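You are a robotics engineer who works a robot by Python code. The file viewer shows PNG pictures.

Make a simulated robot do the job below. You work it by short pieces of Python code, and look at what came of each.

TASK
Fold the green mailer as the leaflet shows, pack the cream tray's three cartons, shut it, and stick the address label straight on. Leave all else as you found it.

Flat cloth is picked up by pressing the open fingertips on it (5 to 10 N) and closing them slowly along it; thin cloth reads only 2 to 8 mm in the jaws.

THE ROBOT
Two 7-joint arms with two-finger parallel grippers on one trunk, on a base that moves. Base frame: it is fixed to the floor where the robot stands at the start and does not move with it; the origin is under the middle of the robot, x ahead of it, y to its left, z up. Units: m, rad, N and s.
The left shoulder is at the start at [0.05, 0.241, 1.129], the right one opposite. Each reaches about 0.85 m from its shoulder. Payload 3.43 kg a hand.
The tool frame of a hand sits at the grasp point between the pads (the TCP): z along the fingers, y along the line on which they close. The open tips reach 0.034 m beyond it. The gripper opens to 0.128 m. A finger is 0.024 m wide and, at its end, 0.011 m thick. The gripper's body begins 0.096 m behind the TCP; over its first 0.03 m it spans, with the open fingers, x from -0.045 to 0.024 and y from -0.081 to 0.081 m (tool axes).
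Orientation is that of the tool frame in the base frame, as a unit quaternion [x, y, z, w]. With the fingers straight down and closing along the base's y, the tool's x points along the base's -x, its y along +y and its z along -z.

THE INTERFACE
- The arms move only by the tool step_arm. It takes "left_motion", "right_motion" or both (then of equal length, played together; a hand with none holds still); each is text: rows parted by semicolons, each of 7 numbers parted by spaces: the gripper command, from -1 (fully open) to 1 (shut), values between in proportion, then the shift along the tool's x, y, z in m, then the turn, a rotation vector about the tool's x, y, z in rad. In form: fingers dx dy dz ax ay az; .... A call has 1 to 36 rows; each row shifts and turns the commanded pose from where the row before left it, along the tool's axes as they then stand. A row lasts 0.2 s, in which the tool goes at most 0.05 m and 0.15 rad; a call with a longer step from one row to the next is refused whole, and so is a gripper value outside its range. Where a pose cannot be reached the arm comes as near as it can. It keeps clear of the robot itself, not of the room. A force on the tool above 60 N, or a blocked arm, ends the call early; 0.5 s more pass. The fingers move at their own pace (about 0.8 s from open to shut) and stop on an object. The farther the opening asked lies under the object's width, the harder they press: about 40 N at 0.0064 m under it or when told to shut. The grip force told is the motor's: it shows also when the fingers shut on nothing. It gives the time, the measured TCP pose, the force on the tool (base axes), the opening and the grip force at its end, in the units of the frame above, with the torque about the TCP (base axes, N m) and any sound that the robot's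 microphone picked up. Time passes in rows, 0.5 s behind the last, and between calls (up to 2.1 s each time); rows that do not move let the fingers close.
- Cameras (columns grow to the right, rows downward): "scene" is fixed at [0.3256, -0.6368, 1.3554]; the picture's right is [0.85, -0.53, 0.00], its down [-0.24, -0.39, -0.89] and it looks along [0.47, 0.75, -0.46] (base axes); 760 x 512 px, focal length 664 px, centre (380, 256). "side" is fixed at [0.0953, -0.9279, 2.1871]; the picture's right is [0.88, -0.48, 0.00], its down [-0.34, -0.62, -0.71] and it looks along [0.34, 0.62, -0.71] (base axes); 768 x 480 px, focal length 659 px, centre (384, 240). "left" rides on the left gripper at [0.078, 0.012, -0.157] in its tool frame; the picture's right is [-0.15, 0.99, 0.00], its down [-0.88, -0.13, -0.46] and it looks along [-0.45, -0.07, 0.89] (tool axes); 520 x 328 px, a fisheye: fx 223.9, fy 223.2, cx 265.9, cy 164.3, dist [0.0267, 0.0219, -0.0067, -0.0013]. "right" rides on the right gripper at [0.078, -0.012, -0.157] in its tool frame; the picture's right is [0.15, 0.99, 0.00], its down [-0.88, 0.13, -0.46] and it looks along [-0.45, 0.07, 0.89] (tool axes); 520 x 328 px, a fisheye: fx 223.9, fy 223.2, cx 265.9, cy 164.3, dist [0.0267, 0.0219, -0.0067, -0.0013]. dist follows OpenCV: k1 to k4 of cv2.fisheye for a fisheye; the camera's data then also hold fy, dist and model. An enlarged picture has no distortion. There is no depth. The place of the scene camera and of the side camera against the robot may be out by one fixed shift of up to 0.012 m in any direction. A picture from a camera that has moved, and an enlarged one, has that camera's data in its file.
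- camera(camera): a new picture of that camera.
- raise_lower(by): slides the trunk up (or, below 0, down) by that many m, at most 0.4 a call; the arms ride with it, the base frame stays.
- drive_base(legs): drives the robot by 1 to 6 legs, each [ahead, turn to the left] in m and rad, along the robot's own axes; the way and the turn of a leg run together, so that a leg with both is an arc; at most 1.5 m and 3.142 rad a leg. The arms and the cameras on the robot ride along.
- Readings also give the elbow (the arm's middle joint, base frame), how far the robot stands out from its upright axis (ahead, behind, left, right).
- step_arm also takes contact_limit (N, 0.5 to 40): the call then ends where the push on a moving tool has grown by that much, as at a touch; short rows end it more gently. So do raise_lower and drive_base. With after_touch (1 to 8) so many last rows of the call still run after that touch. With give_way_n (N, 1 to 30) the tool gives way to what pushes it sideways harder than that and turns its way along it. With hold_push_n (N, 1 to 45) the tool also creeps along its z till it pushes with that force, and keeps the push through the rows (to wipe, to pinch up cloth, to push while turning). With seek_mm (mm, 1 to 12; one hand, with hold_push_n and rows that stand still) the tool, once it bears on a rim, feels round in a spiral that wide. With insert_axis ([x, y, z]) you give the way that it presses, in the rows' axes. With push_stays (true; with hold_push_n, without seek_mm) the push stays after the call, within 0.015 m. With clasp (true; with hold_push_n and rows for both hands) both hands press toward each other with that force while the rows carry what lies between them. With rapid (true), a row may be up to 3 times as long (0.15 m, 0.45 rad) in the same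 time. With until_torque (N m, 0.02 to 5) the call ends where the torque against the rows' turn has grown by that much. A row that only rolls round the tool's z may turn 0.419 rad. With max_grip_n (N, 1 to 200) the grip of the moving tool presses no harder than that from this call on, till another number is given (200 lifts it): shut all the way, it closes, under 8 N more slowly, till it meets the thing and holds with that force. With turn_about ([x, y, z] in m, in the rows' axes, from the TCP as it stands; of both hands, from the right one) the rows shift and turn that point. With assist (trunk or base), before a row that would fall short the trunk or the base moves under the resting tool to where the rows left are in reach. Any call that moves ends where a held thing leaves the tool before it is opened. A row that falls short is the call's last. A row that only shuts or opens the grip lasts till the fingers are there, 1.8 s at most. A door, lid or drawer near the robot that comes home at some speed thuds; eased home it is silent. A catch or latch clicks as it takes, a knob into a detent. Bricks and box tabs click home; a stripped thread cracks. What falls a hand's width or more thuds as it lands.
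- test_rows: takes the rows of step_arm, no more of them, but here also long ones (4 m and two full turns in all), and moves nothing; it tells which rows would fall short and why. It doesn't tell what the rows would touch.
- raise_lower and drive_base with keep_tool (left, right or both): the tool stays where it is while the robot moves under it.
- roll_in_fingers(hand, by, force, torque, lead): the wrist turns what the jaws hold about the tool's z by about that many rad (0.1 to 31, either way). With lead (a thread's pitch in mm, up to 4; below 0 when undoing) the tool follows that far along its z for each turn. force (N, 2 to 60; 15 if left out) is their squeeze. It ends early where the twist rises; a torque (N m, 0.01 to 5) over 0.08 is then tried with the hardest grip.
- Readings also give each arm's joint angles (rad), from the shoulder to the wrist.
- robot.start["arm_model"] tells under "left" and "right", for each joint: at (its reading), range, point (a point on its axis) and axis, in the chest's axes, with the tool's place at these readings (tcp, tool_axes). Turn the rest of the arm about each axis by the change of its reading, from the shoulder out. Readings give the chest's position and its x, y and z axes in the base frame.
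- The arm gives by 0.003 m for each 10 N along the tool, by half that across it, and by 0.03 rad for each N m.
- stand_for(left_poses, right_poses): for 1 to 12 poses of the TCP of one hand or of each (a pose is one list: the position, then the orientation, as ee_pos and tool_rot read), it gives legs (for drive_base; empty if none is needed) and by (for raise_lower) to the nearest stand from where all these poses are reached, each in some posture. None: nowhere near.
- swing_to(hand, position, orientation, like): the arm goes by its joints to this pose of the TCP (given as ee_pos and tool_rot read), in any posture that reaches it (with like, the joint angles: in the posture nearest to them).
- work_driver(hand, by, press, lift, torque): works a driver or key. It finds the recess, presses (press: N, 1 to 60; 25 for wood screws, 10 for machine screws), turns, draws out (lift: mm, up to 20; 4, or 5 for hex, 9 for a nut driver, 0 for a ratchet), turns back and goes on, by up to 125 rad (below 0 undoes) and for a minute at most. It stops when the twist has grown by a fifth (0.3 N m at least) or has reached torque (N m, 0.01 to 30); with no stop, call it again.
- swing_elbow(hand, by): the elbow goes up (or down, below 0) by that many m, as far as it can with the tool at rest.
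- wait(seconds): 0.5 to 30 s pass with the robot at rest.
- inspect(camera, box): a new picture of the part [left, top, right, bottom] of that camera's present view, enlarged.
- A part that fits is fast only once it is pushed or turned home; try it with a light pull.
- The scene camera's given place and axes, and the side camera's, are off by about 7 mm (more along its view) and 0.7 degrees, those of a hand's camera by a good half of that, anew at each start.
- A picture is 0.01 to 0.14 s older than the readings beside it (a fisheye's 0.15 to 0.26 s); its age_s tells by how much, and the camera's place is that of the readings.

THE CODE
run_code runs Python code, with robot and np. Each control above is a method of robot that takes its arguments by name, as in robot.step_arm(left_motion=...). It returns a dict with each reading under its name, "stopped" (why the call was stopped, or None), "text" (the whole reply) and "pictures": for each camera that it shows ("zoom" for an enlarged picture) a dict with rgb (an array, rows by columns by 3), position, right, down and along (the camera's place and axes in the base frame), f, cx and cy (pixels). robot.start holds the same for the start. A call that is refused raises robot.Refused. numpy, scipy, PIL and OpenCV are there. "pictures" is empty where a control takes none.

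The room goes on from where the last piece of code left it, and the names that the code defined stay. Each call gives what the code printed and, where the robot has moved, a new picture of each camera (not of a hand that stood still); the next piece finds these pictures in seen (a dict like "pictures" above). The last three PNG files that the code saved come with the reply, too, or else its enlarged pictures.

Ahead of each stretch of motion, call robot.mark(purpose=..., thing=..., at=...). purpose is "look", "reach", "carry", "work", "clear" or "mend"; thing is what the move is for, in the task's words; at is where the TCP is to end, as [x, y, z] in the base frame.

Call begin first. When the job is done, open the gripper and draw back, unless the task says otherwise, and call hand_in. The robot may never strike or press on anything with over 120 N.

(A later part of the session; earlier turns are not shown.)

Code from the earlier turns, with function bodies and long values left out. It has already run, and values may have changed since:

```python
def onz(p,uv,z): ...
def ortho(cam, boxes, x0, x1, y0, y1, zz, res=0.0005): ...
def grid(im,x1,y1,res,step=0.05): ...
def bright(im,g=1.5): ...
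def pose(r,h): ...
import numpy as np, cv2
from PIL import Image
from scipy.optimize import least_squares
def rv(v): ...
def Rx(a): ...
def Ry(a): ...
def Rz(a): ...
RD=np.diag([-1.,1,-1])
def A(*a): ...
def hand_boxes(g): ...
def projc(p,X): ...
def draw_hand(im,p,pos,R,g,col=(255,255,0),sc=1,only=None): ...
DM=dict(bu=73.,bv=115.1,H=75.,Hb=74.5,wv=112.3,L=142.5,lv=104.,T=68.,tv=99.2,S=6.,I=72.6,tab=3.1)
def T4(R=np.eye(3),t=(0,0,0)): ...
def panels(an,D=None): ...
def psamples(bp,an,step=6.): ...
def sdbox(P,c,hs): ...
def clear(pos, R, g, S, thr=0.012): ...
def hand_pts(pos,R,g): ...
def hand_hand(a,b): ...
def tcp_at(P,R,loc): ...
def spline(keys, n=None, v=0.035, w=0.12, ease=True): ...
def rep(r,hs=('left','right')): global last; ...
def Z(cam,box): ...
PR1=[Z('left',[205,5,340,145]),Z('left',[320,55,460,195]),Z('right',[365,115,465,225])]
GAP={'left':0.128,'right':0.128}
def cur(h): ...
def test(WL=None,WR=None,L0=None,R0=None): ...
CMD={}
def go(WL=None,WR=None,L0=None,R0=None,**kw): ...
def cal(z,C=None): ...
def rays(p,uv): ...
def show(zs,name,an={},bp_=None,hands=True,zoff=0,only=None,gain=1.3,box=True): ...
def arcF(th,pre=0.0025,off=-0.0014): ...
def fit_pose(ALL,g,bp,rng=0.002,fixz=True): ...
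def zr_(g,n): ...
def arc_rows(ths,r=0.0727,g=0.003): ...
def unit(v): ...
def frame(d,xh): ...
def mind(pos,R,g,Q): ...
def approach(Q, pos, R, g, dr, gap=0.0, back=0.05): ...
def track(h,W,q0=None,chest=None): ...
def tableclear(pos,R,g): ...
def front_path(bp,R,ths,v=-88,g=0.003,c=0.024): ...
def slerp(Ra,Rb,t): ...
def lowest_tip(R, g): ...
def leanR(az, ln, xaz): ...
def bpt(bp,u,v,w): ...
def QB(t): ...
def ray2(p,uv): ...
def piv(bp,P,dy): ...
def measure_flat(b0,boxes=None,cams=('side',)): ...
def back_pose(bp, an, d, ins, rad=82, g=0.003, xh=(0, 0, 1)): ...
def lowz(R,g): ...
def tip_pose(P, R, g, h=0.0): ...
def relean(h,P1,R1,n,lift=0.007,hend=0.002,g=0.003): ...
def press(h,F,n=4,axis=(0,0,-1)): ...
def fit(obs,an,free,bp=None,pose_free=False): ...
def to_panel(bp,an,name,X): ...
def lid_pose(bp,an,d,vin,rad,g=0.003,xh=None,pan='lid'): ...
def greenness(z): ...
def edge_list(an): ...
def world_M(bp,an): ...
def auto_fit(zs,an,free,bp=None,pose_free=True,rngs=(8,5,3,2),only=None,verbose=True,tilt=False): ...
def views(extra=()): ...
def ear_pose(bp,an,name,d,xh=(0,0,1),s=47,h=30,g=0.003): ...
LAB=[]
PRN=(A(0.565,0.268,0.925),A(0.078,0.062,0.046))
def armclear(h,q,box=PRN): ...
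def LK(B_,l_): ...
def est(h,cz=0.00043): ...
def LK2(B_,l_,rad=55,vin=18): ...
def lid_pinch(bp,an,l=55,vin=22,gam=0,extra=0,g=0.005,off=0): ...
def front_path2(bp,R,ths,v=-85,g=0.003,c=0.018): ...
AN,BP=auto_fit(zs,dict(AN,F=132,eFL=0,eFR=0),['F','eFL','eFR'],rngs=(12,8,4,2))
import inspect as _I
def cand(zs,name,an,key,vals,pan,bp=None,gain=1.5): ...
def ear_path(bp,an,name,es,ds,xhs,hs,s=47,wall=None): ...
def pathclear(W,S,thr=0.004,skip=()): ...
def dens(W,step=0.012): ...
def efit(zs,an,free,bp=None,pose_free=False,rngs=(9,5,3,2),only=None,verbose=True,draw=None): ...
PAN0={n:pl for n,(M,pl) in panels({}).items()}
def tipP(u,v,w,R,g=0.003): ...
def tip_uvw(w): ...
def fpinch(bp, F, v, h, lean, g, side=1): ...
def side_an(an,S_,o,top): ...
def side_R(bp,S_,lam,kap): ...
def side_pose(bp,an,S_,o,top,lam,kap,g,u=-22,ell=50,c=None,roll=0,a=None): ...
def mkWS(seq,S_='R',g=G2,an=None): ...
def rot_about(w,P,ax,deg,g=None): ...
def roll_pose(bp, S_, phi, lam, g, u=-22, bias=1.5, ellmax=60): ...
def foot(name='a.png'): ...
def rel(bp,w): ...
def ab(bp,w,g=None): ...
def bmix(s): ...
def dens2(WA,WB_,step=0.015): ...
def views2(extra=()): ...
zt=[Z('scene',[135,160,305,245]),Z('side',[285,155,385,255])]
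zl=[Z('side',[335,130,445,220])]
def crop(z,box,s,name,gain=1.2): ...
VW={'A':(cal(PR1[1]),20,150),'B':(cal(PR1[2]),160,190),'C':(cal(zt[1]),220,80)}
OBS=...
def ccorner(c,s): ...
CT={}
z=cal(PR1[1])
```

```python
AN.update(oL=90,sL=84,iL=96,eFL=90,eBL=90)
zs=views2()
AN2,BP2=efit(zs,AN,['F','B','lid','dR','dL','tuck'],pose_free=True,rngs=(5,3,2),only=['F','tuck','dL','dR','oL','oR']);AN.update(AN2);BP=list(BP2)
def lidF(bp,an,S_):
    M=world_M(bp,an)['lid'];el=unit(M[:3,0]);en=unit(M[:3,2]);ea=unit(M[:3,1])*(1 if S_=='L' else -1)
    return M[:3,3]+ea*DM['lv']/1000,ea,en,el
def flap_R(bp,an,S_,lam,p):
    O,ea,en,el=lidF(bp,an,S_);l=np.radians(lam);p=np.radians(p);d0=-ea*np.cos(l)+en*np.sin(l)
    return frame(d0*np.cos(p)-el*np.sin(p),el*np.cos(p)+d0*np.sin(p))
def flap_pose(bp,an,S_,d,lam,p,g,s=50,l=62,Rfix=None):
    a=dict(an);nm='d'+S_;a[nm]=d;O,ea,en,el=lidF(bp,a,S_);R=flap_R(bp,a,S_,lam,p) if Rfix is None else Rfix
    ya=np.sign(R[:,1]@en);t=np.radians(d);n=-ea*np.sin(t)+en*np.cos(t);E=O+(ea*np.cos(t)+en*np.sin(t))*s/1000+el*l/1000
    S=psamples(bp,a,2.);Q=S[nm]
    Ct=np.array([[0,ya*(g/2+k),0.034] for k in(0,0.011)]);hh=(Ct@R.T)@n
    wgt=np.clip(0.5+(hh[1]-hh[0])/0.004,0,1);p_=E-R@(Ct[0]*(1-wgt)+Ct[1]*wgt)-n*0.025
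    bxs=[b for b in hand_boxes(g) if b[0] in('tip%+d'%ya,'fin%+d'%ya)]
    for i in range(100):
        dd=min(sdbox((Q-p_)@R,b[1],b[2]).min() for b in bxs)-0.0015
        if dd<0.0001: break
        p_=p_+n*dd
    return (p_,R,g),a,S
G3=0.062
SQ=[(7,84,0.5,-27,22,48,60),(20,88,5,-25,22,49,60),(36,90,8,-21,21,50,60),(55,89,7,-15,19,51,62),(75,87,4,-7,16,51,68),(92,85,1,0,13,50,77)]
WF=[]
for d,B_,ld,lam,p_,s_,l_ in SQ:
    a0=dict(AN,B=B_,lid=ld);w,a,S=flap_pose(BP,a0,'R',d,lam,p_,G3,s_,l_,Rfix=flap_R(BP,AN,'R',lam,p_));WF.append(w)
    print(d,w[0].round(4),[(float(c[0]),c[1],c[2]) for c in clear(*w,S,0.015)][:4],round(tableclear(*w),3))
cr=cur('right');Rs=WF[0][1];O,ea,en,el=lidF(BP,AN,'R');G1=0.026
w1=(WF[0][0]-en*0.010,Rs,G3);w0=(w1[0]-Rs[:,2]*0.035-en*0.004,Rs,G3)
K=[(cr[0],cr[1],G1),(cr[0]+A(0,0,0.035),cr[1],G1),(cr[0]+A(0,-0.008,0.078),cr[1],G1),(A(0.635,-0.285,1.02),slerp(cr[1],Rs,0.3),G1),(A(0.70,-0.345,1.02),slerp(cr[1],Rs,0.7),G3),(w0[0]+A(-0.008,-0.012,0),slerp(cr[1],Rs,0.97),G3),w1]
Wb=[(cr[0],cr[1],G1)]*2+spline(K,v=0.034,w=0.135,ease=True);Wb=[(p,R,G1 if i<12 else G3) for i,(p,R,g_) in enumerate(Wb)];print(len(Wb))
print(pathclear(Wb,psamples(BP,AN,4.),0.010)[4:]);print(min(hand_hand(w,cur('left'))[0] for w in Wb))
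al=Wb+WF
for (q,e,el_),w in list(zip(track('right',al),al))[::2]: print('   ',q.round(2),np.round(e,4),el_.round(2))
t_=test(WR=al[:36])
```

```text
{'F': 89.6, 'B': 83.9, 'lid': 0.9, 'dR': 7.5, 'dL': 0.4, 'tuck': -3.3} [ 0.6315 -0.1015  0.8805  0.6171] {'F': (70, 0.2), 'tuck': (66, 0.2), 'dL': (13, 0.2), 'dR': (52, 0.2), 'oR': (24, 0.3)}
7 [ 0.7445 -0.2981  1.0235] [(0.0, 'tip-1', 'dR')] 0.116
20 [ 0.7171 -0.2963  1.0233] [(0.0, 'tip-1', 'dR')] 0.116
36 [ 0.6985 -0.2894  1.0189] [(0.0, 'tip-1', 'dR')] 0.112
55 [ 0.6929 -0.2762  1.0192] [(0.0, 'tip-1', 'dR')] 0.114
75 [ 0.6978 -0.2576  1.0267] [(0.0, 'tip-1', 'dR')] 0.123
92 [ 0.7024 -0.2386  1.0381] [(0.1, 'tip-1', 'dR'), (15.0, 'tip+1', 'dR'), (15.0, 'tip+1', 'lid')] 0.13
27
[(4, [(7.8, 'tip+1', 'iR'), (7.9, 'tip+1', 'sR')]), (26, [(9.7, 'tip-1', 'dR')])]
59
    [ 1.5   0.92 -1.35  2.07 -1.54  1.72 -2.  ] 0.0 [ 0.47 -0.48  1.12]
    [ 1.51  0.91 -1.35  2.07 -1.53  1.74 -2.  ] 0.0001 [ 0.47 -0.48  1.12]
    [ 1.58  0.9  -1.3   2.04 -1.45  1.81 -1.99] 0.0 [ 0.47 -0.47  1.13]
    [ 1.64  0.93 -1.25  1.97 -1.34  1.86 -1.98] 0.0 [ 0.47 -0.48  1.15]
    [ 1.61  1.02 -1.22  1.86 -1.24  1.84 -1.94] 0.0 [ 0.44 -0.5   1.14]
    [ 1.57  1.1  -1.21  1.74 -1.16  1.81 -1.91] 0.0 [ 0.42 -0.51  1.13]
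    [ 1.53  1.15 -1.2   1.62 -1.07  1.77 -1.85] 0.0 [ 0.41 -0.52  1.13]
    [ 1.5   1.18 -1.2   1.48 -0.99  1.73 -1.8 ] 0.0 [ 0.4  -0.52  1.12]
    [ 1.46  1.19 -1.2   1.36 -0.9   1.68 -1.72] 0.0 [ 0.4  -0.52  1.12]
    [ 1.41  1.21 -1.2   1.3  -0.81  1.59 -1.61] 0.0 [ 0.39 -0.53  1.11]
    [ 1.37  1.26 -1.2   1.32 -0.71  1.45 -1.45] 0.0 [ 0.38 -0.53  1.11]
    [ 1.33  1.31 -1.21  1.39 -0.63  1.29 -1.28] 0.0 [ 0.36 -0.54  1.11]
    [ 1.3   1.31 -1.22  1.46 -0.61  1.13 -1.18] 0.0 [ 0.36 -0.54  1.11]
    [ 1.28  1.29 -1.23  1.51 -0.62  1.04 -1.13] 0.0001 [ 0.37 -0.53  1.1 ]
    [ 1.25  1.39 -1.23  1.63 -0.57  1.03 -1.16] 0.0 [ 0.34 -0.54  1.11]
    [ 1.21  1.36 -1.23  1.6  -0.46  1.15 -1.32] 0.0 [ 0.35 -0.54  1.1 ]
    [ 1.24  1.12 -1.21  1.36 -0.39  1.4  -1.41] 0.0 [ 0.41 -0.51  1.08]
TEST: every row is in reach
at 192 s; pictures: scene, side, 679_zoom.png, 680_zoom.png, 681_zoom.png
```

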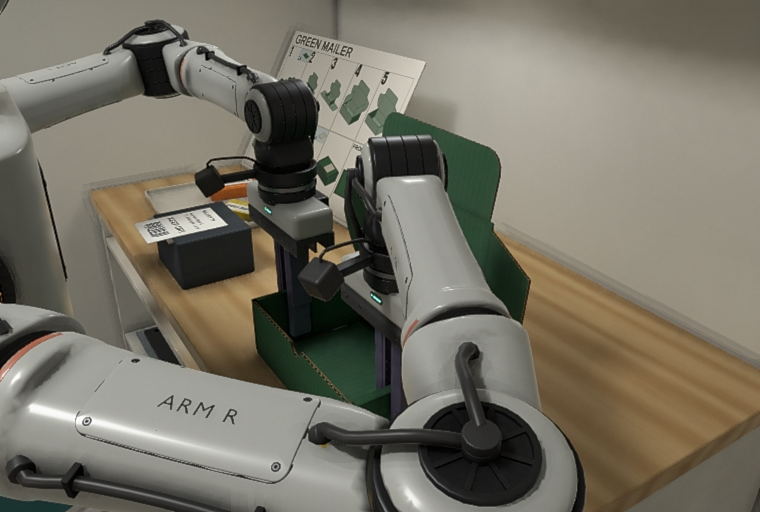

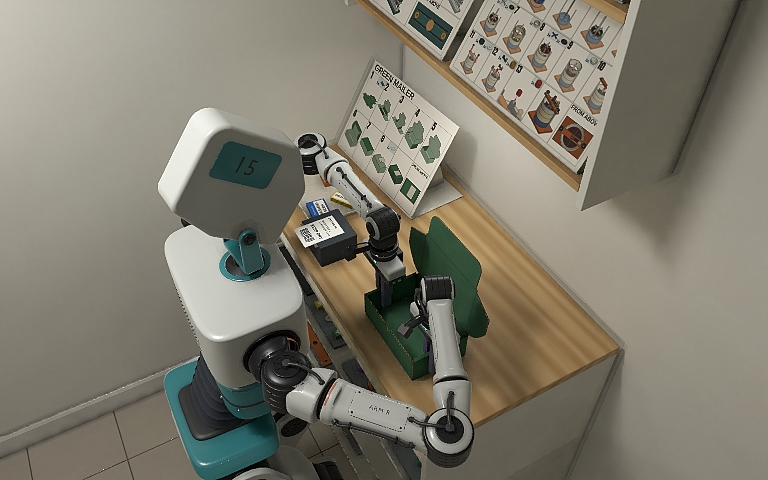

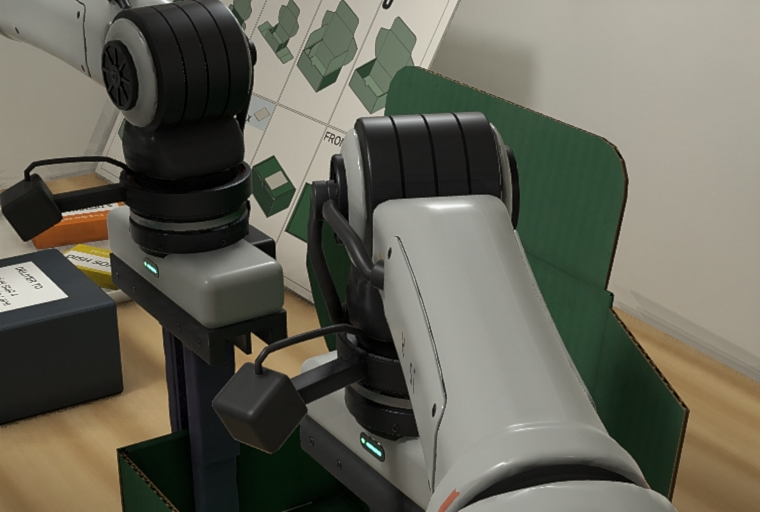

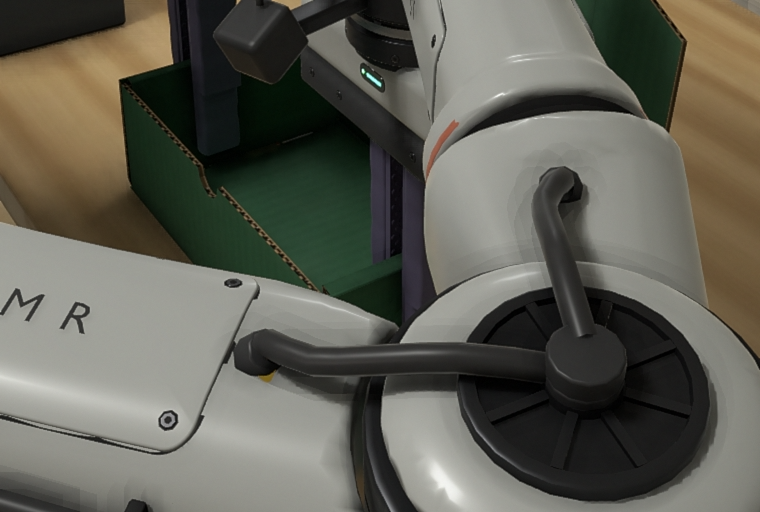

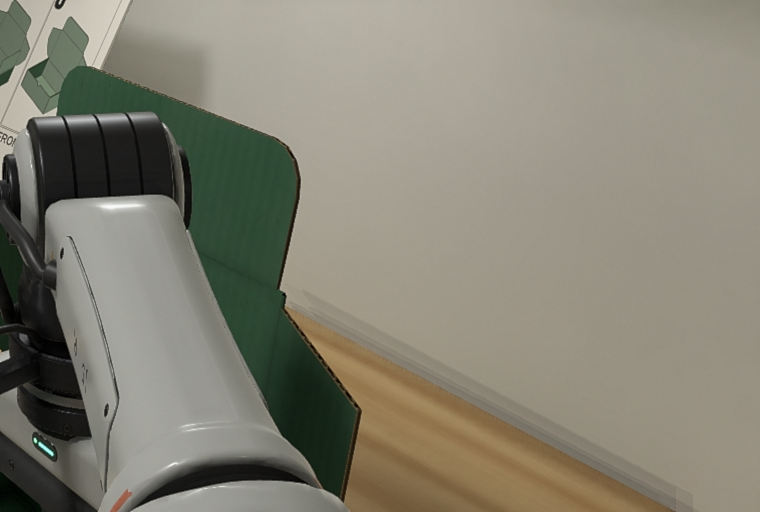

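```python
robot.mark(purpose='clear',thing='right side wall of the green mailer',at=cr[0].tolist())
r=rep(robot.step_arm(right_motion=zr_(G1,2),left_motion=zr_(0.0,2),max_grip_n=45));GAP['right']=G1
z=Z('right',[230,70,330,170]);z2=Z('left',[60,130,160,250])
show([z,z2],'a.png',box=False,hands=False,gain=2.2)
```

```text
t 194.5 stopped: None
  left pos [0.6106 0.0076 0.9322] z [ 0.01  -0.008 -1.   ] x [-1.   -0.01 -0.01] F [-1.4, -2.7, 23.8] M [0.01, 0.01, -0.04] gap 0.0085 gf 40.3 q [ 1.74  0.28 -1.62  1.79  1.72 -1.52  1.52]
  right pos [ 0.6132 -0.2132  0.9296] z [ 0.016  0.002 -1.   ] x [-1.    -0.002 -0.016] F [0.2, 0.6, 0.0] M [-0.02, 0.02, -0.01] gap 0.0258 gf 0.1 q [ 1.49  0.92 -1.35  2.08 -1.55  1.72 -1.99]
  > left joints allow a turn about the tool's z of: [4.538, -2.094]
  > right joints allow a turn about the tool's z of: [4.887, -0.873]
  > stops so far: 1
  chest [0.2179, -0.0006, 1.1269] [0.2216, 0.0049, 0.003]
at 194 s; pictures: scene, right, side, a.png
```

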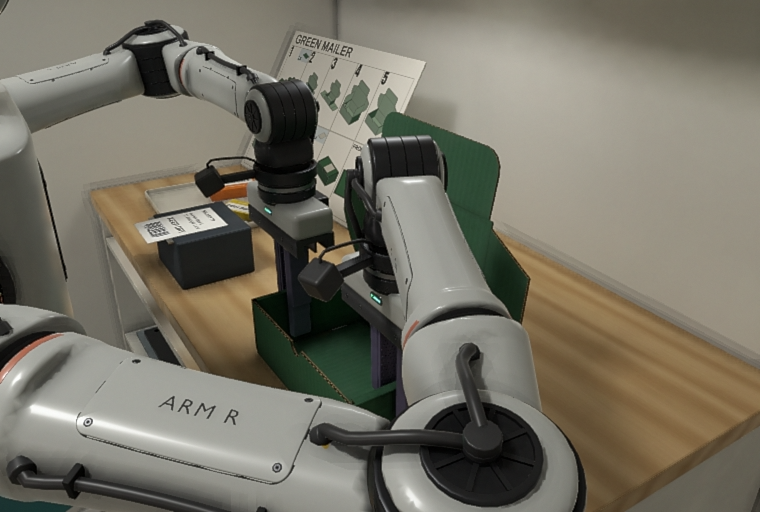

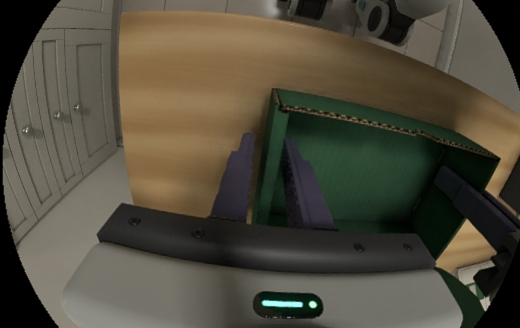

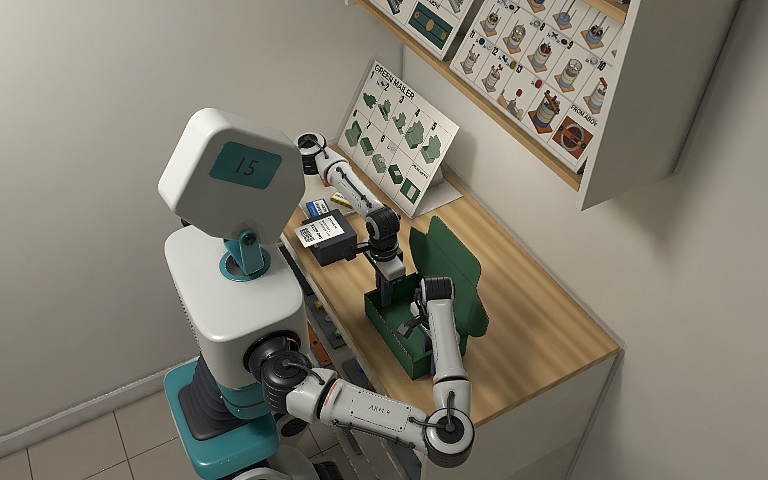

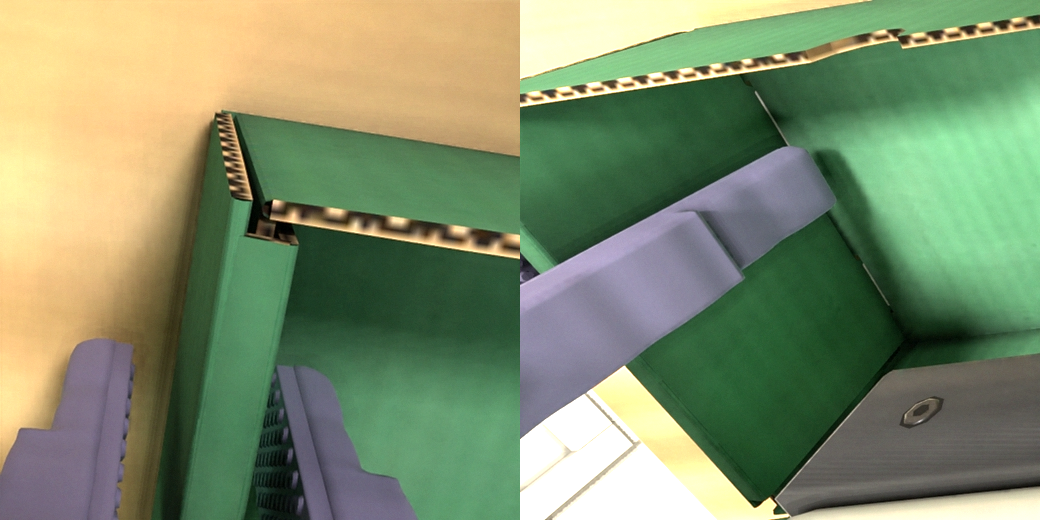

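```python
robot.mark(purpose='reach',thing='right dust flap of the green mailer',at=Wb[-1][0].tolist())
r=go(WR=Wb[2:])
Wl=dens(WF[:5],0.011);print(len(Wl))
assert r['stopped'] is None
robot.mark(purpose='work',thing='right dust flap of the green mailer',at=Wl[-1][0].tolist())
r=go(WR=Wl)
zs=views2([Z('right',[150,20,430,190])])
AN2,BP2=efit(zs,dict(AN,B=88,lid=5,dR=72),['F','B','lid','dR','dL','tuck'],pose_free=True,rngs=(14,9,5,3,2),only=['F','tuck','dL','dR','oL','oR'])
show([zs[0],zs[-1]],'a.png',an=AN2,bp_=BP2)
```

```text
t 199.8 stopped: None
  left pos [0.6107 0.0077 0.9322] z [ 0.01  -0.008 -1.   ] x [-1.   -0.01 -0.01] F [-1.3, -2.1, 22.8] M [0.02, 0.01, -0.06] gap 0.0085 gf 40.2 q [ 1.73  0.28 -1.62  1.79  1.71 -1.52  1.52]
  right pos [ 0.7555 -0.3015  1.021 ] z [ 0.372  0.831 -0.413] x [0.251 0.339 0.907] F [-0.3, -0.1, -1.5] M [-0.01, 0.0, 0.02] gap 0.0617 gf 0.1 q [ 1.3   1.29 -1.26  1.5  -0.61  1.04 -1.15]
  > right joints allow a turn about the tool's z of: [4.363, -1.92]
  > stops so far: 1
  chest [0.2186, -0.0006, 1.1298] [0.2216, 0.0049, 0.003]
  err right [ 1.  -3.5 -1.5] [-0.08  0.15  0.22]
10
t 202.2 stopped: None
  left pos [0.6102 0.0081 0.9329] z [ 0.01 -0.02 -1.  ] x [-1.    -0.004 -0.01 ] F [-2.3, 2.5, 22.3] M [-0.52, 0.0, -0.13] gap 0.0085 gf 40.2 q [ 1.74  0.3  -1.62  1.8   1.72 -1.52  1.51]
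  right pos [ 0.6963 -0.2581  1.0268] z [ 0.086  0.954 -0.288] x [0.119 0.277 0.953] F [2.2, -3.2, -2.4] M [-0.04, -0.06, 0.05] gap 0.0613 gf 0.1 q [ 1.32  1.25 -1.35  1.49 -0.38  1.27 -1.4 ]
  > right joints allow a turn about the tool's z of: [4.538, -1.745]
  > stops so far: 1
  chest [0.2187, -0.0013, 1.1252] [0.2216, 0.0049, 0.003]
  err right [-1.5 -0.5  0.1] [-0.15  0.02 -0.25]
{'F': 86.5, 'B': 90.0, 'lid': 3.0, 'dR': 67.3, 'dL': -1.7, 'tuck': -2.5} [ 0.6366 -0.0897  0.8805  0.9681] {'F': (74, 0.3), 'tuck': (48, 0.6), 'dL': (13, 0.6), 'dR': (37, 0.2), 'oR': (18, 0.5)}
at 202 s; pictures: scene, right, side, a.png
```

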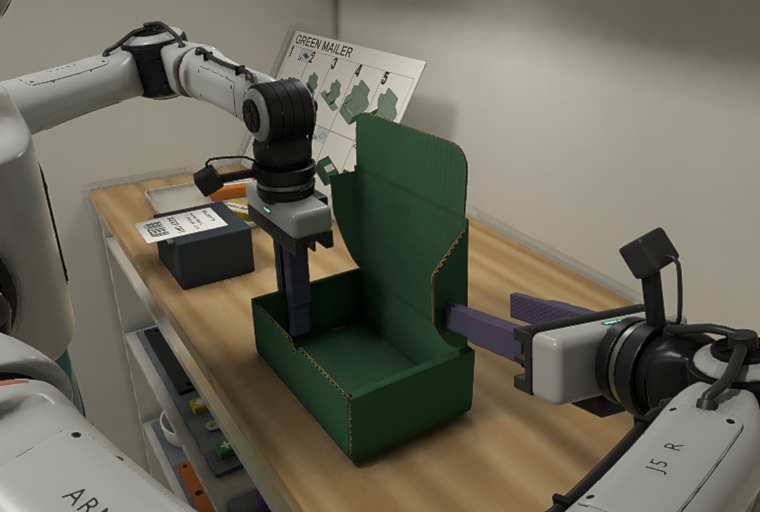

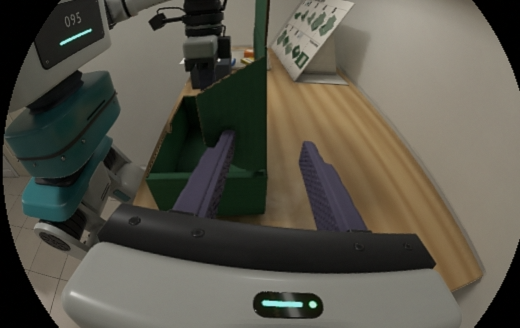

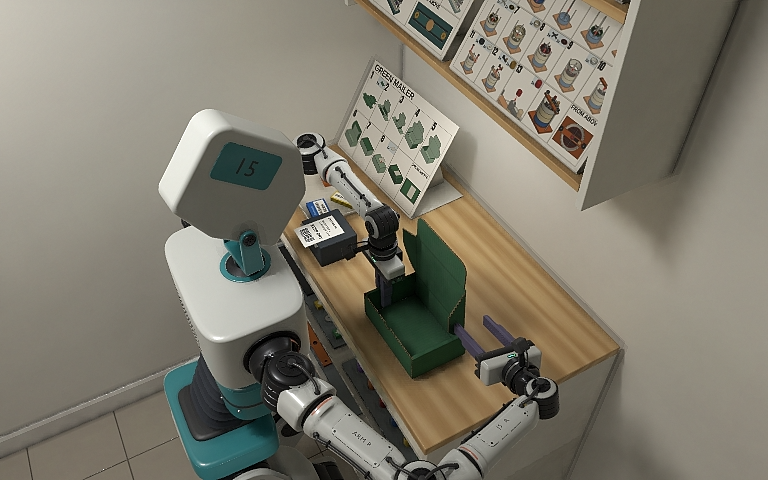

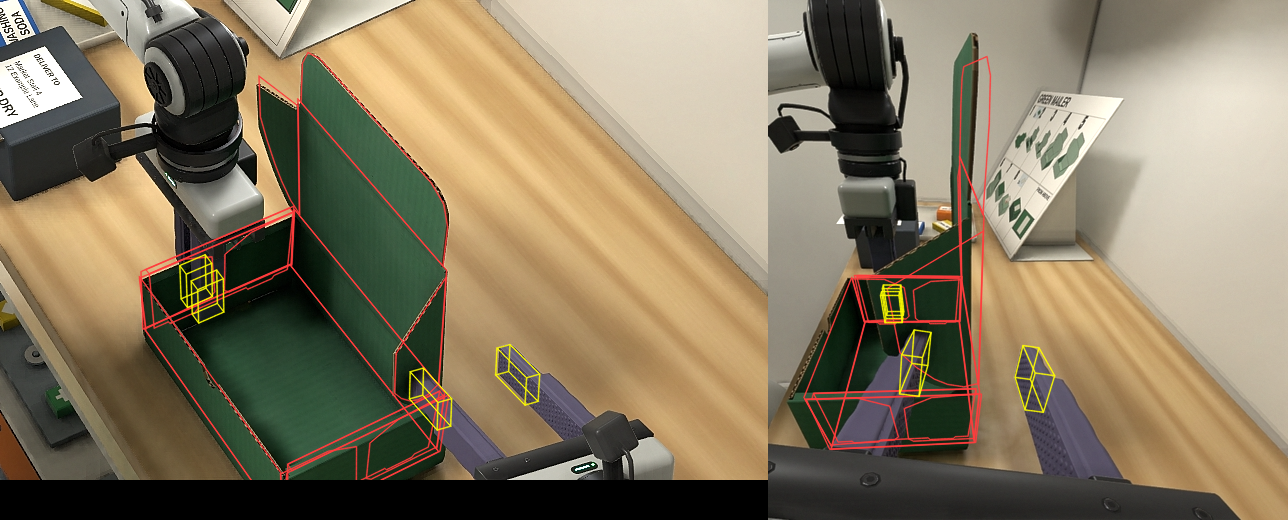

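```python
def RB(bp): return Rz(bp[3])@(Ry(bp[5])@Rx(bp[4]) if len(bp)>4 else np.eye(3))
def world_M(bp,an):
    B=T4(RB(bp)/1000,bp[:3]);return {n:B@M for n,(M,pl) in panels(an).items()}
src=_I.getsource(efit).replace('def efit(','def efit6(').replace("bp=list(bp or BP);","bp=(list(bp or BP)+[0,0])[:6];").replace("        PP=ppoly(bp,an)\n","")
src=src.replace("if pose_free: b[0]+=x[-3]/1000;b[1]+=x[-2]/1000;b[3]+=x[-1]","b[0]+=x[-6]/1000;b[1]+=x[-5]/1000;b[2]+=x[-4]/1000;b[3]+=x[-3];b[4]+=x[-2];b[5]+=x[-1]").replace("([0,0,0] if pose_free else [])","[0]*6")
src=src.replace("(x-x0)*0.03]","(x-x0)*0.03,(min((RB(b)@A(i*0.0717,j*0.1132,0))[2] for i in(-1,1) for j in(-1,1))+b[2]-0.8805)*5000]")
exec(src)
def show6(zs,name,an,bp,gain=1.4,only=None):
    ims=[];MW=world_M(bp,an)
    for z in zs:
        im=np.ascontiguousarray(bright(z['rgb'],gain));zc=cal(z)
        for n,M in MW.items():
            if only and n not in only: continue
            Q=np.array([(M@np.r_[p,0,1])[:3] for p in PAN0[n]])
            if ((Q-zc['position'])@zc['along']).min()<0.02: continue
            cv2.polylines(im,[np.round(projc(zc,Q)*8).astype(np.int32)],True,(255,60,60),1,cv2.LINE_AA,3)
        for h in('left','right'):
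            p,R=pose(last,h);draw_hand(im,zc,p,R,last[h+'_finger_gap'],only='tip')
        ims.append(im)
    H=max(i.shape[0] for i in ims)
    Image.fromarray(np.hstack([np.pad(i,((0,H-i.shape[0]),(0,0),(0,0))) for i in ims])).save(name)
VIS=['base','F','B','lid','tuck','dL','dR','oL','oR']
AN2,BP2=efit6(zs,dict(AN,B=91,lid=4,dR=68,F=88),['F','B','lid','dR','dL','tuck'],bp=[0.630,-0.101,0.8835,0.3,-1.5,0],rngs=(9,6,4,3,2),only=['F','tuck','dL','dR','oL','oR'])
show6([zs[0],zs[-1]],'a.png',AN2,BP2,only=VIS)
```

```text
{'F': 89.1, 'B': 88.3, 'lid': 5.5, 'dR': 67.8, 'dL': 0.3, 'tuck': -3.6} [ 0.6302 -0.1028  0.8856  0.3368 -2.1575  0.6046] {'F': (88, 0.2), 'tuck': (68, 0.1), 'dL': (22, 0.3), 'dR': (57, 0.1), 'oR': (35, 0.5)}
at 202 s; pictures: a.png
```

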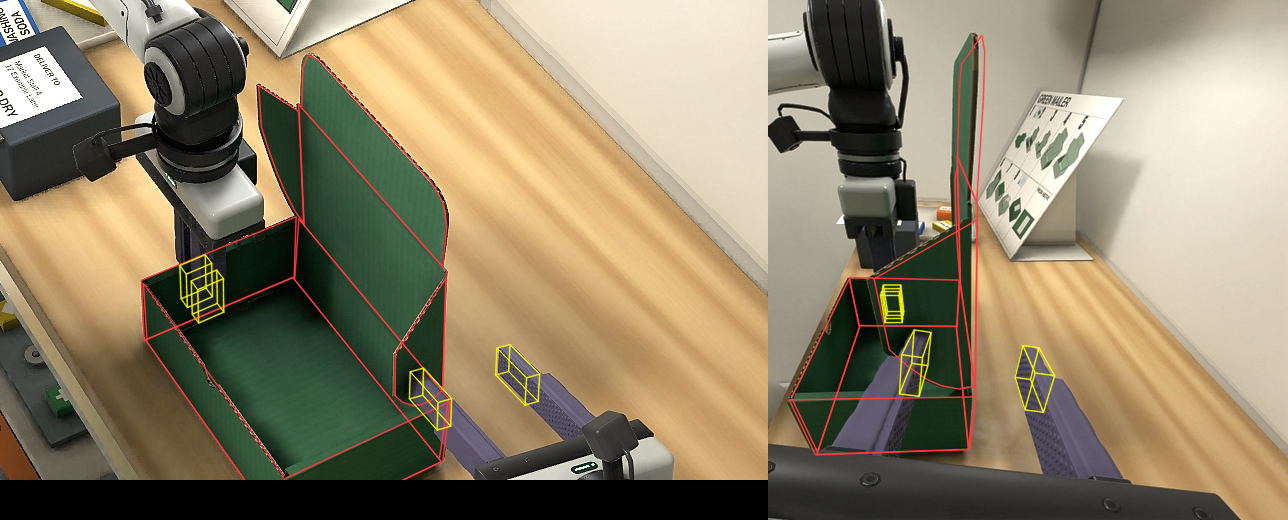

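```python
ANr=dict(AN,B=84.5,lid=0.8);BPf=[0.6308,-0.102,0.8805,0.5]
O,ea,en,el=lidF(BPf,ANr,'R')
def lp(a,l,g,p,lam=0,bias=3.0,O_=None):
    R=flap_R(BPf,ANr,'R',lam,p);nc=-1.5-bias+g*500
    return (tcp_at(O+(ea*a+en*nc+el*l)/1000,R,(0,0,0.034)),R,g)
print('now tip',((cur('right')[0]+cur('right')[1]@A(0,0,0.034)-O)@np.array([ea,en,el]).T*1000).round(1))
KS=[lp(4,72,G3,13,0,bias=1),lp(-10,79,0.056,11,2,bias=0),lp(-24,86,0.056,9,2,bias=2),lp(-36,93,0.048,7,1,bias=3),lp(-46,99,0.038,6,0),lp(-52,102,0.029,5,0),lp(-53,101,0.020,5,0),lp(-50,98,0.013,5,0,bias=2)]
prev=cur('right');Wr=[]
for w in KS:
    Wr+=[((prev[0]+w[0])/2,slerp(prev[1],w[1],0.5),w[2]),w];prev=w
print([ (float(c[0]),c[1],c[2]) for c in clear(*KS[0],psamples(BPf,dict(AN,B=88,lid=4,dR=88),3.),0.02)])
t_=test(WR=Wr);assert 'every row' in t_['text']
robot.mark(purpose='work',thing='right dust flap of the green mailer',at=Wr[-1][0].tolist())
r=go(WR=Wr)
zs=views2([Z('right',[150,20,430,190])])
AN2,BP2=efit6(zs,dict(ANr,dR=165,F=89),['F','B','lid','dR','dL','tuck'],bp=BPf,rngs=(12,9,6,4,3,2),only=['F','tuck','dL','dR','oL','oR'])
show6([zs[0],zs[-1]],'a.png',AN2,BP2,only=VIS)
```

```text
now tip [22.2 16.6 62.5]
[(-1.9, 'tip-1', 'dR'), (14.0, 'tip+1', 'dR'), (14.0, 'tip+1', 'lid')]
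TEST: every row is in reach
t 205.9 stopped: None
  left pos [0.6099 0.0064 0.9318] z [ 0.012 -0.002 -1.   ] x [-1.    -0.012 -0.012] F [-0.6, -2.2, 22.8] M [0.06, -0.02, 0.03] gap 0.0085 gf 40.2 q [ 1.74  0.28 -1.62  1.79  1.72 -1.53  1.52]
  right pos [ 0.7176 -0.1874  1.0548] z [-0.018  0.997 -0.08 ] x [0.084 0.081 0.993] F [-0.5, -0.1, 0.9] M [0.05, 0.05, 0.06] gap 0.0129 gf 0.8 q [ 1.26  1.04 -1.28  1.4  -0.24  1.26 -1.46]
  > right joints allow a turn about the tool's z of: [4.887, -1.92]
  > stops so far: 1
  chest [0.2185, -0.0015, 1.1252] [0.2216, 0.0049, 0.003]
  err right [ 2.1 -0.2  0.6] [0.38 0.21 0.13]
{'F': 89.9, 'B': 87.6, 'lid': -6.8, 'dR': 174.9, 'dL': 0.3, 'tuck': -4.0} [ 0.6315 -0.1019  0.881   0.6741  0.1398 -0.0941] {'F': (85, 0.1), 'tuck': (92, 0.2), 'dL': (33, 0.2), 'dR': (4, 0.5), 'oL': (8, 0.3), 'oR': (39, 0.5)}
at 206 s; pictures: scene, right, side, a.png
```

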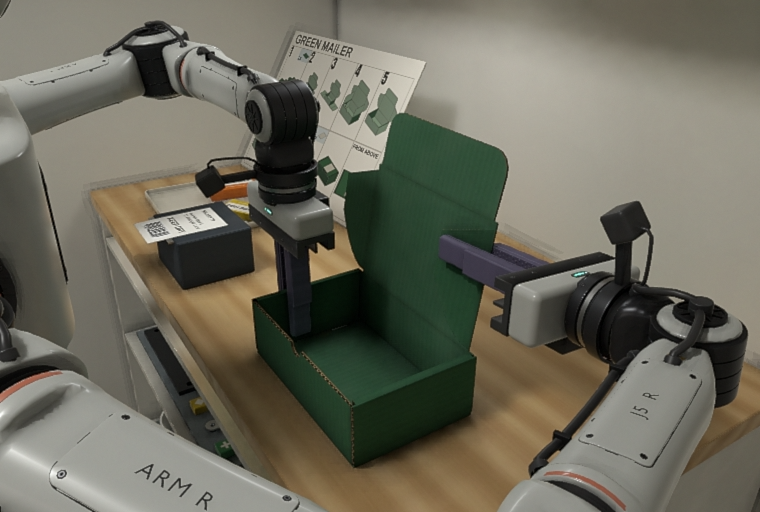

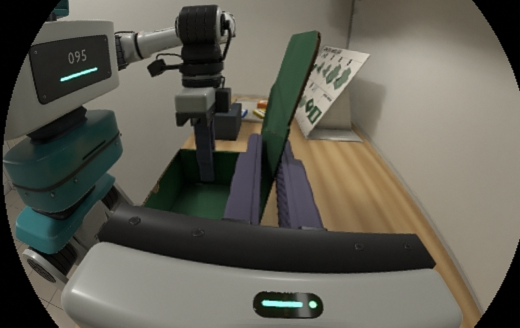

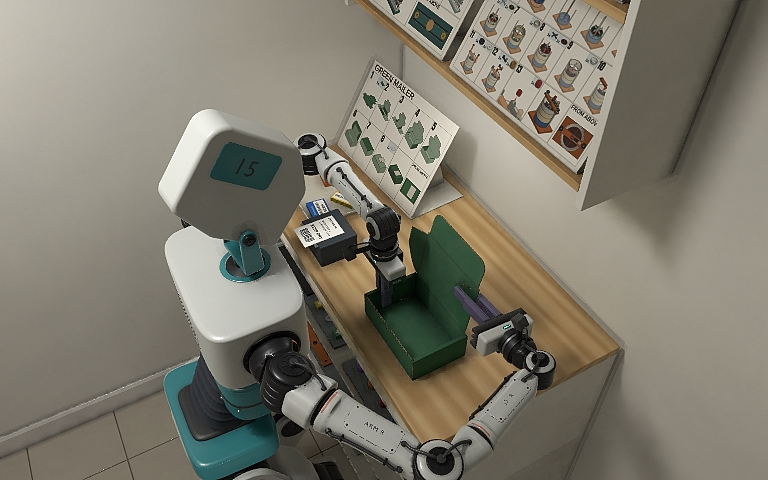

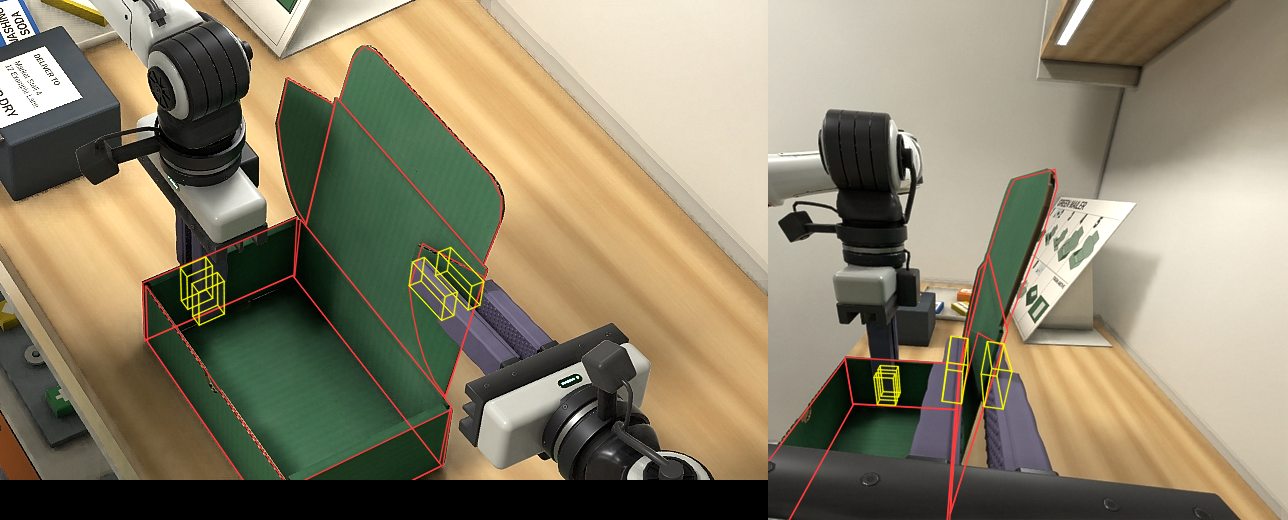

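```python
robot.mark(purpose='work',thing='lid of the green mailer (hold it)',at=CMD['right'][0].tolist())
r=go(WR=[(CMD['right'][0],CMD['right'][1],0.0)],R0=CMD['right'],max_grip_n=45)
zside=Z('side',[290,185,360,245])
ims=[]
for z in(cal(PR1[1]),cal(PR1[2]),cal(zside)):
    im=bright(ortho(None,[z],0.555,0.675,0.34,0.47,0.896,res=0.00025),1.2);im=grid(np.ascontiguousarray(im),0.675,0.47,0.00025,0.02)
    c=CT['blue'];P=np.array([ccorner(c,s) for s in[(-1,-1,1),(-1,1,1),(1,1,1),(1,-1,1)]]);cv2.polylines(im,[np.round(np.c_[(0.47-P[:,1]),(0.675-P[:,0])]/0.00025).astype(np.int32)],True,(255,0,0),1);ims.append(im)
Image.fromarray(np.hstack(ims)).save('a.png')
```

```text
t 207.0 stopped: None
  left pos [0.61   0.0065 0.9318] z [ 0.012 -0.004 -1.   ] x [-1.    -0.012 -0.012] F [0.3, -1.1, 22.7] M [0.12, 0.05, 0.07] gap 0.0085 gf 40.5 q [ 1.74  0.28 -1.62  1.79  1.72 -1.53  1.52]
  right pos [ 0.716  -0.1854  1.0547] z [-0.031  0.996 -0.08 ] x [0.09  0.082 0.993] F [-2.9, 1.3, 1.2] M [0.01, 0.19, 0.48] gap 0.0088 gf 40.5 q [ 1.26  1.04 -1.28  1.4  -0.24  1.27 -1.46]
  > right joints allow a turn about the tool's z of: [4.887, -1.92]
  > stops so far: 1
  chest [0.2184, -0.0014, 1.1252] [0.2216, 0.0049, 0.003]
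  err right [0.5 1.8 0.5] [0.4  0.58 0.8 ]
at 207 s; pictures: scene, right, side, a.png
```

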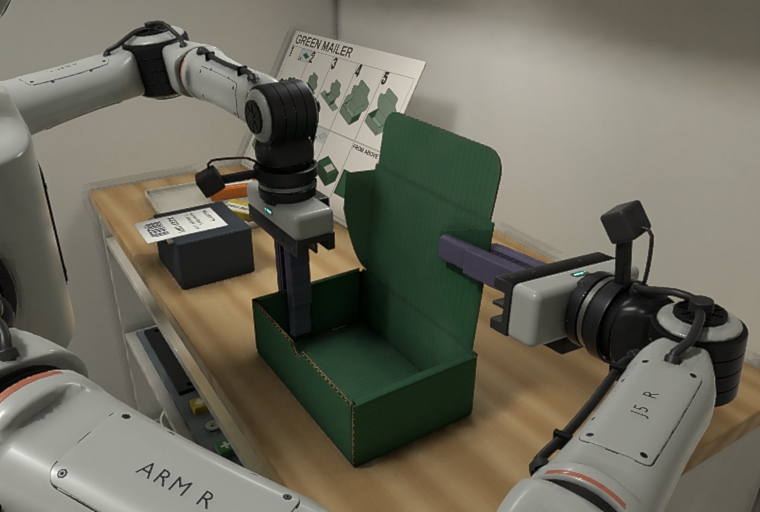

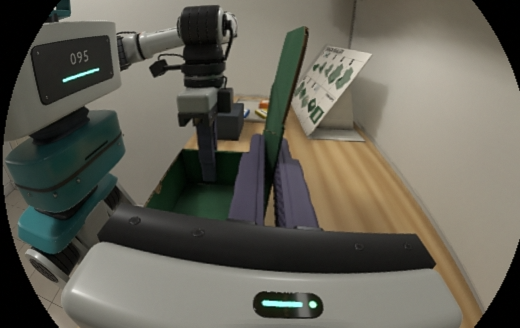

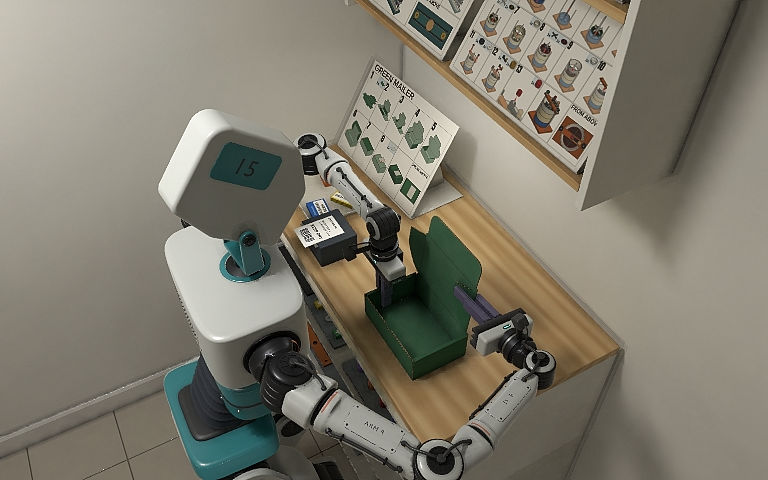

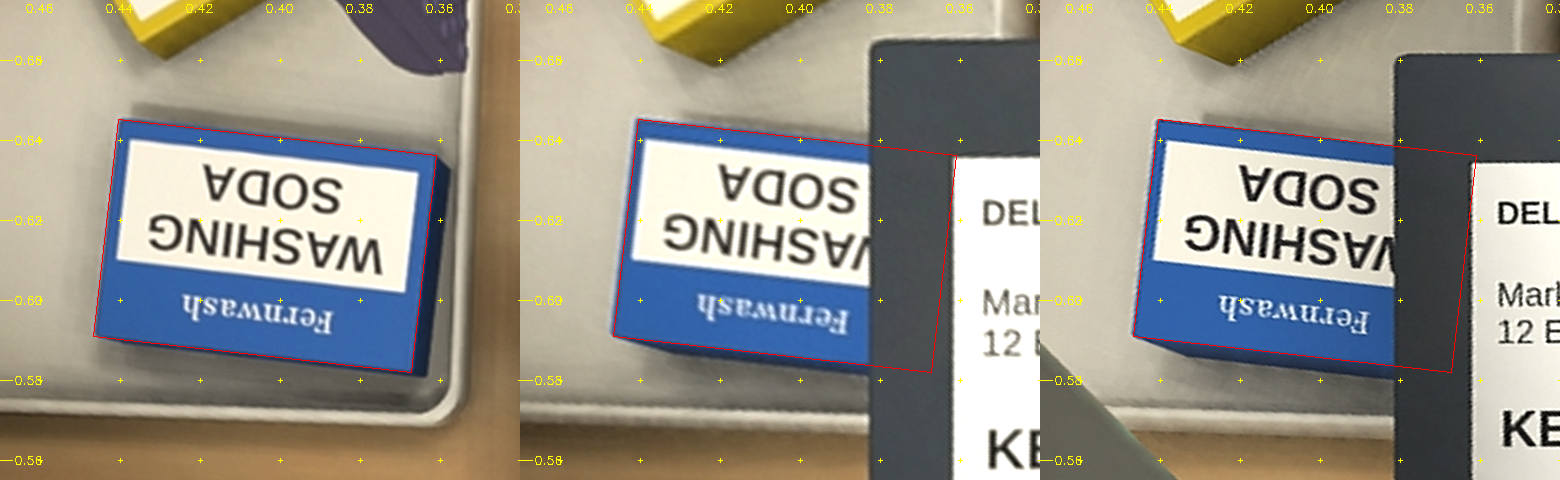

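```python
def vert(az): return Rz(az-180)@RD
cb=CT['blue'];Rbl=vert(90+cb[2]);GB=0.064
pb=A(cb[0],cb[1],0)+Rz(cb[2])@A(0.003,0.012,0);pb[2]=0.922
eL=est('left');cl=cur('left');G1=0.026
K=[(cl[0],cl[1],G1),(cl[0]+A(0,0,0.035),cl[1],G1),(cl[0]+A(0,0.012,0.080),cl[1],G1),(A(0.615,0.12,1.04),slerp(cl[1],Rbl,0.3),G1),(A(0.622,0.28,1.045),slerp(cl[1],Rbl,0.7),GB),(pb+A(0,-0.02,0.09),slerp(cl[1],Rbl,0.98),GB),(pb+A(0,0,0.036),Rbl,GB)]
Wb=spline(K,v=0.042,w=0.135,ease=True);Wb=[(cl[0],cl[1],G1)]*2+[(p,R,G1 if i<7 else GB) for i,(p,R,g_) in enumerate(Wb)];print(len(Wb))
print(pathclear(Wb,psamples(BPf,dict(ANr,dR=172),4.),0.007),'prn',min(sdbox(hand_pts(*w),*PRN).min() for w in Wb))
tr=track('left',Wb);print(max(t[1] for t in tr),min(armclear('left',t[0]) for t in tr),tr[-1][0].round(2))
t_=test(WL=Wb,L0=eL);assert 'every row' in t_['text']
robot.mark(purpose='reach',thing='blue carton (washing soda)',at=pb.tolist())
r=go(WL=Wb,L0=eL)
def draw_cart(im,z,c,col=(255,0,0)):
    P=np.array([ccorner(c,s) for s in[(-1,-1,1),(-1,1,1),(1,1,1),(1,-1,1)]]);cv2.polylines(im,[np.round(projc(z,P)*8).astype(np.int32)],True,col,1,cv2.LINE_AA,3)
def showc(zs,name,cs,tgt=None):
    ims=[]
    for z in zs:
        im=np.ascontiguousarray(bright(z['rgb'],1.2));zc=cal(z)
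        for c in cs: draw_cart(im,zc,c)
        p,R=pose(last,'left');draw_hand(im,zc,p,R,last['left_finger_gap'],only='tip')
        if tgt is not None:
            for sg in(-1,1):
                P=np.array([tgt[0]+tgt[1]@A(x,sg*(tgt[2]/2+t),0) for x,t in[(-0.012,0),(0.012,0),(0.012,0.011),(-0.012,0.011)]]);P[:,2]=cs[0][6]+cs[0][5]
                cv2.polylines(im,[np.round(projc(zc,P)*8).astype(np.int32)],True,(0,255,0),1,cv2.LINE_AA,3)
        ims.append(im)
    H=max(i.shape[0] for i in ims)
    Image.fromarray(np.hstack([np.pad(i,((0,H-i.shape[0]),(0,0),(0,0))) for i in ims])).save(name)
zl=Z('left',[200,80,340,220]);zsd=Z('side',[285,165,385,245])
showc([zl,zsd],'a.png',[CT['blue'],CT['yellow'],CT['orange']],(pb,Rbl,GB))
```

```text
21
[(0, [(6.8, 'tip+1', 'oL'), (7.0, 'fin+1', 'oL')]), (1, [(6.8, 'tip+1', 'oL'), (7.0, 'fin+1', 'oL')]), (2, [(6.8, 'tip+1', 'oL'), (7.0, 'fin+1', 'oL')]), (3, [(6.8, 'tip+1', 'oL'), (6.9, 'tip+1', 'sL')])] prn 0.030198986984602508
0.00017319127960584518 0.1340744323526697 [ 1.6   1.37 -1.39  1.86  1.64 -1.78 -1.18]
TEST: every row is in reach
t 211.8 stopped: None
  left pos [0.6167 0.4177 0.9598] z [-0.012  0.008 -1.   ] x [0.112 0.994 0.006] F [-0.2, 0.2, 0.1] M [-0.01, -0.03, -0.01] gap 0.0636 gf 0.0 q [ 1.72  1.37 -1.53  1.86  1.65 -1.76 -1.18]
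  right pos [ 0.7177 -0.187   1.055 ] z [-0.016  0.997 -0.08 ] x [0.082 0.081 0.993] F [-0.4, 0.6, 4.0] M [0.11, 0.0, 0.04] gap 0.0087 gf 39.6 q [ 1.25  1.05 -1.28  1.4  -0.24  1.25 -1.48]
  > left joints allow a turn about the tool's z of: [1.745, -4.189]
  > stops so far: 1
  chest [0.2194, 0.0001, 1.1304] [0.2216, 0.0049, 0.003]
  err left [-1.3  2.3  1.8] [0.45 0.71 0.1 ]
at 212 s; pictures: scene, left, side, a.png
```

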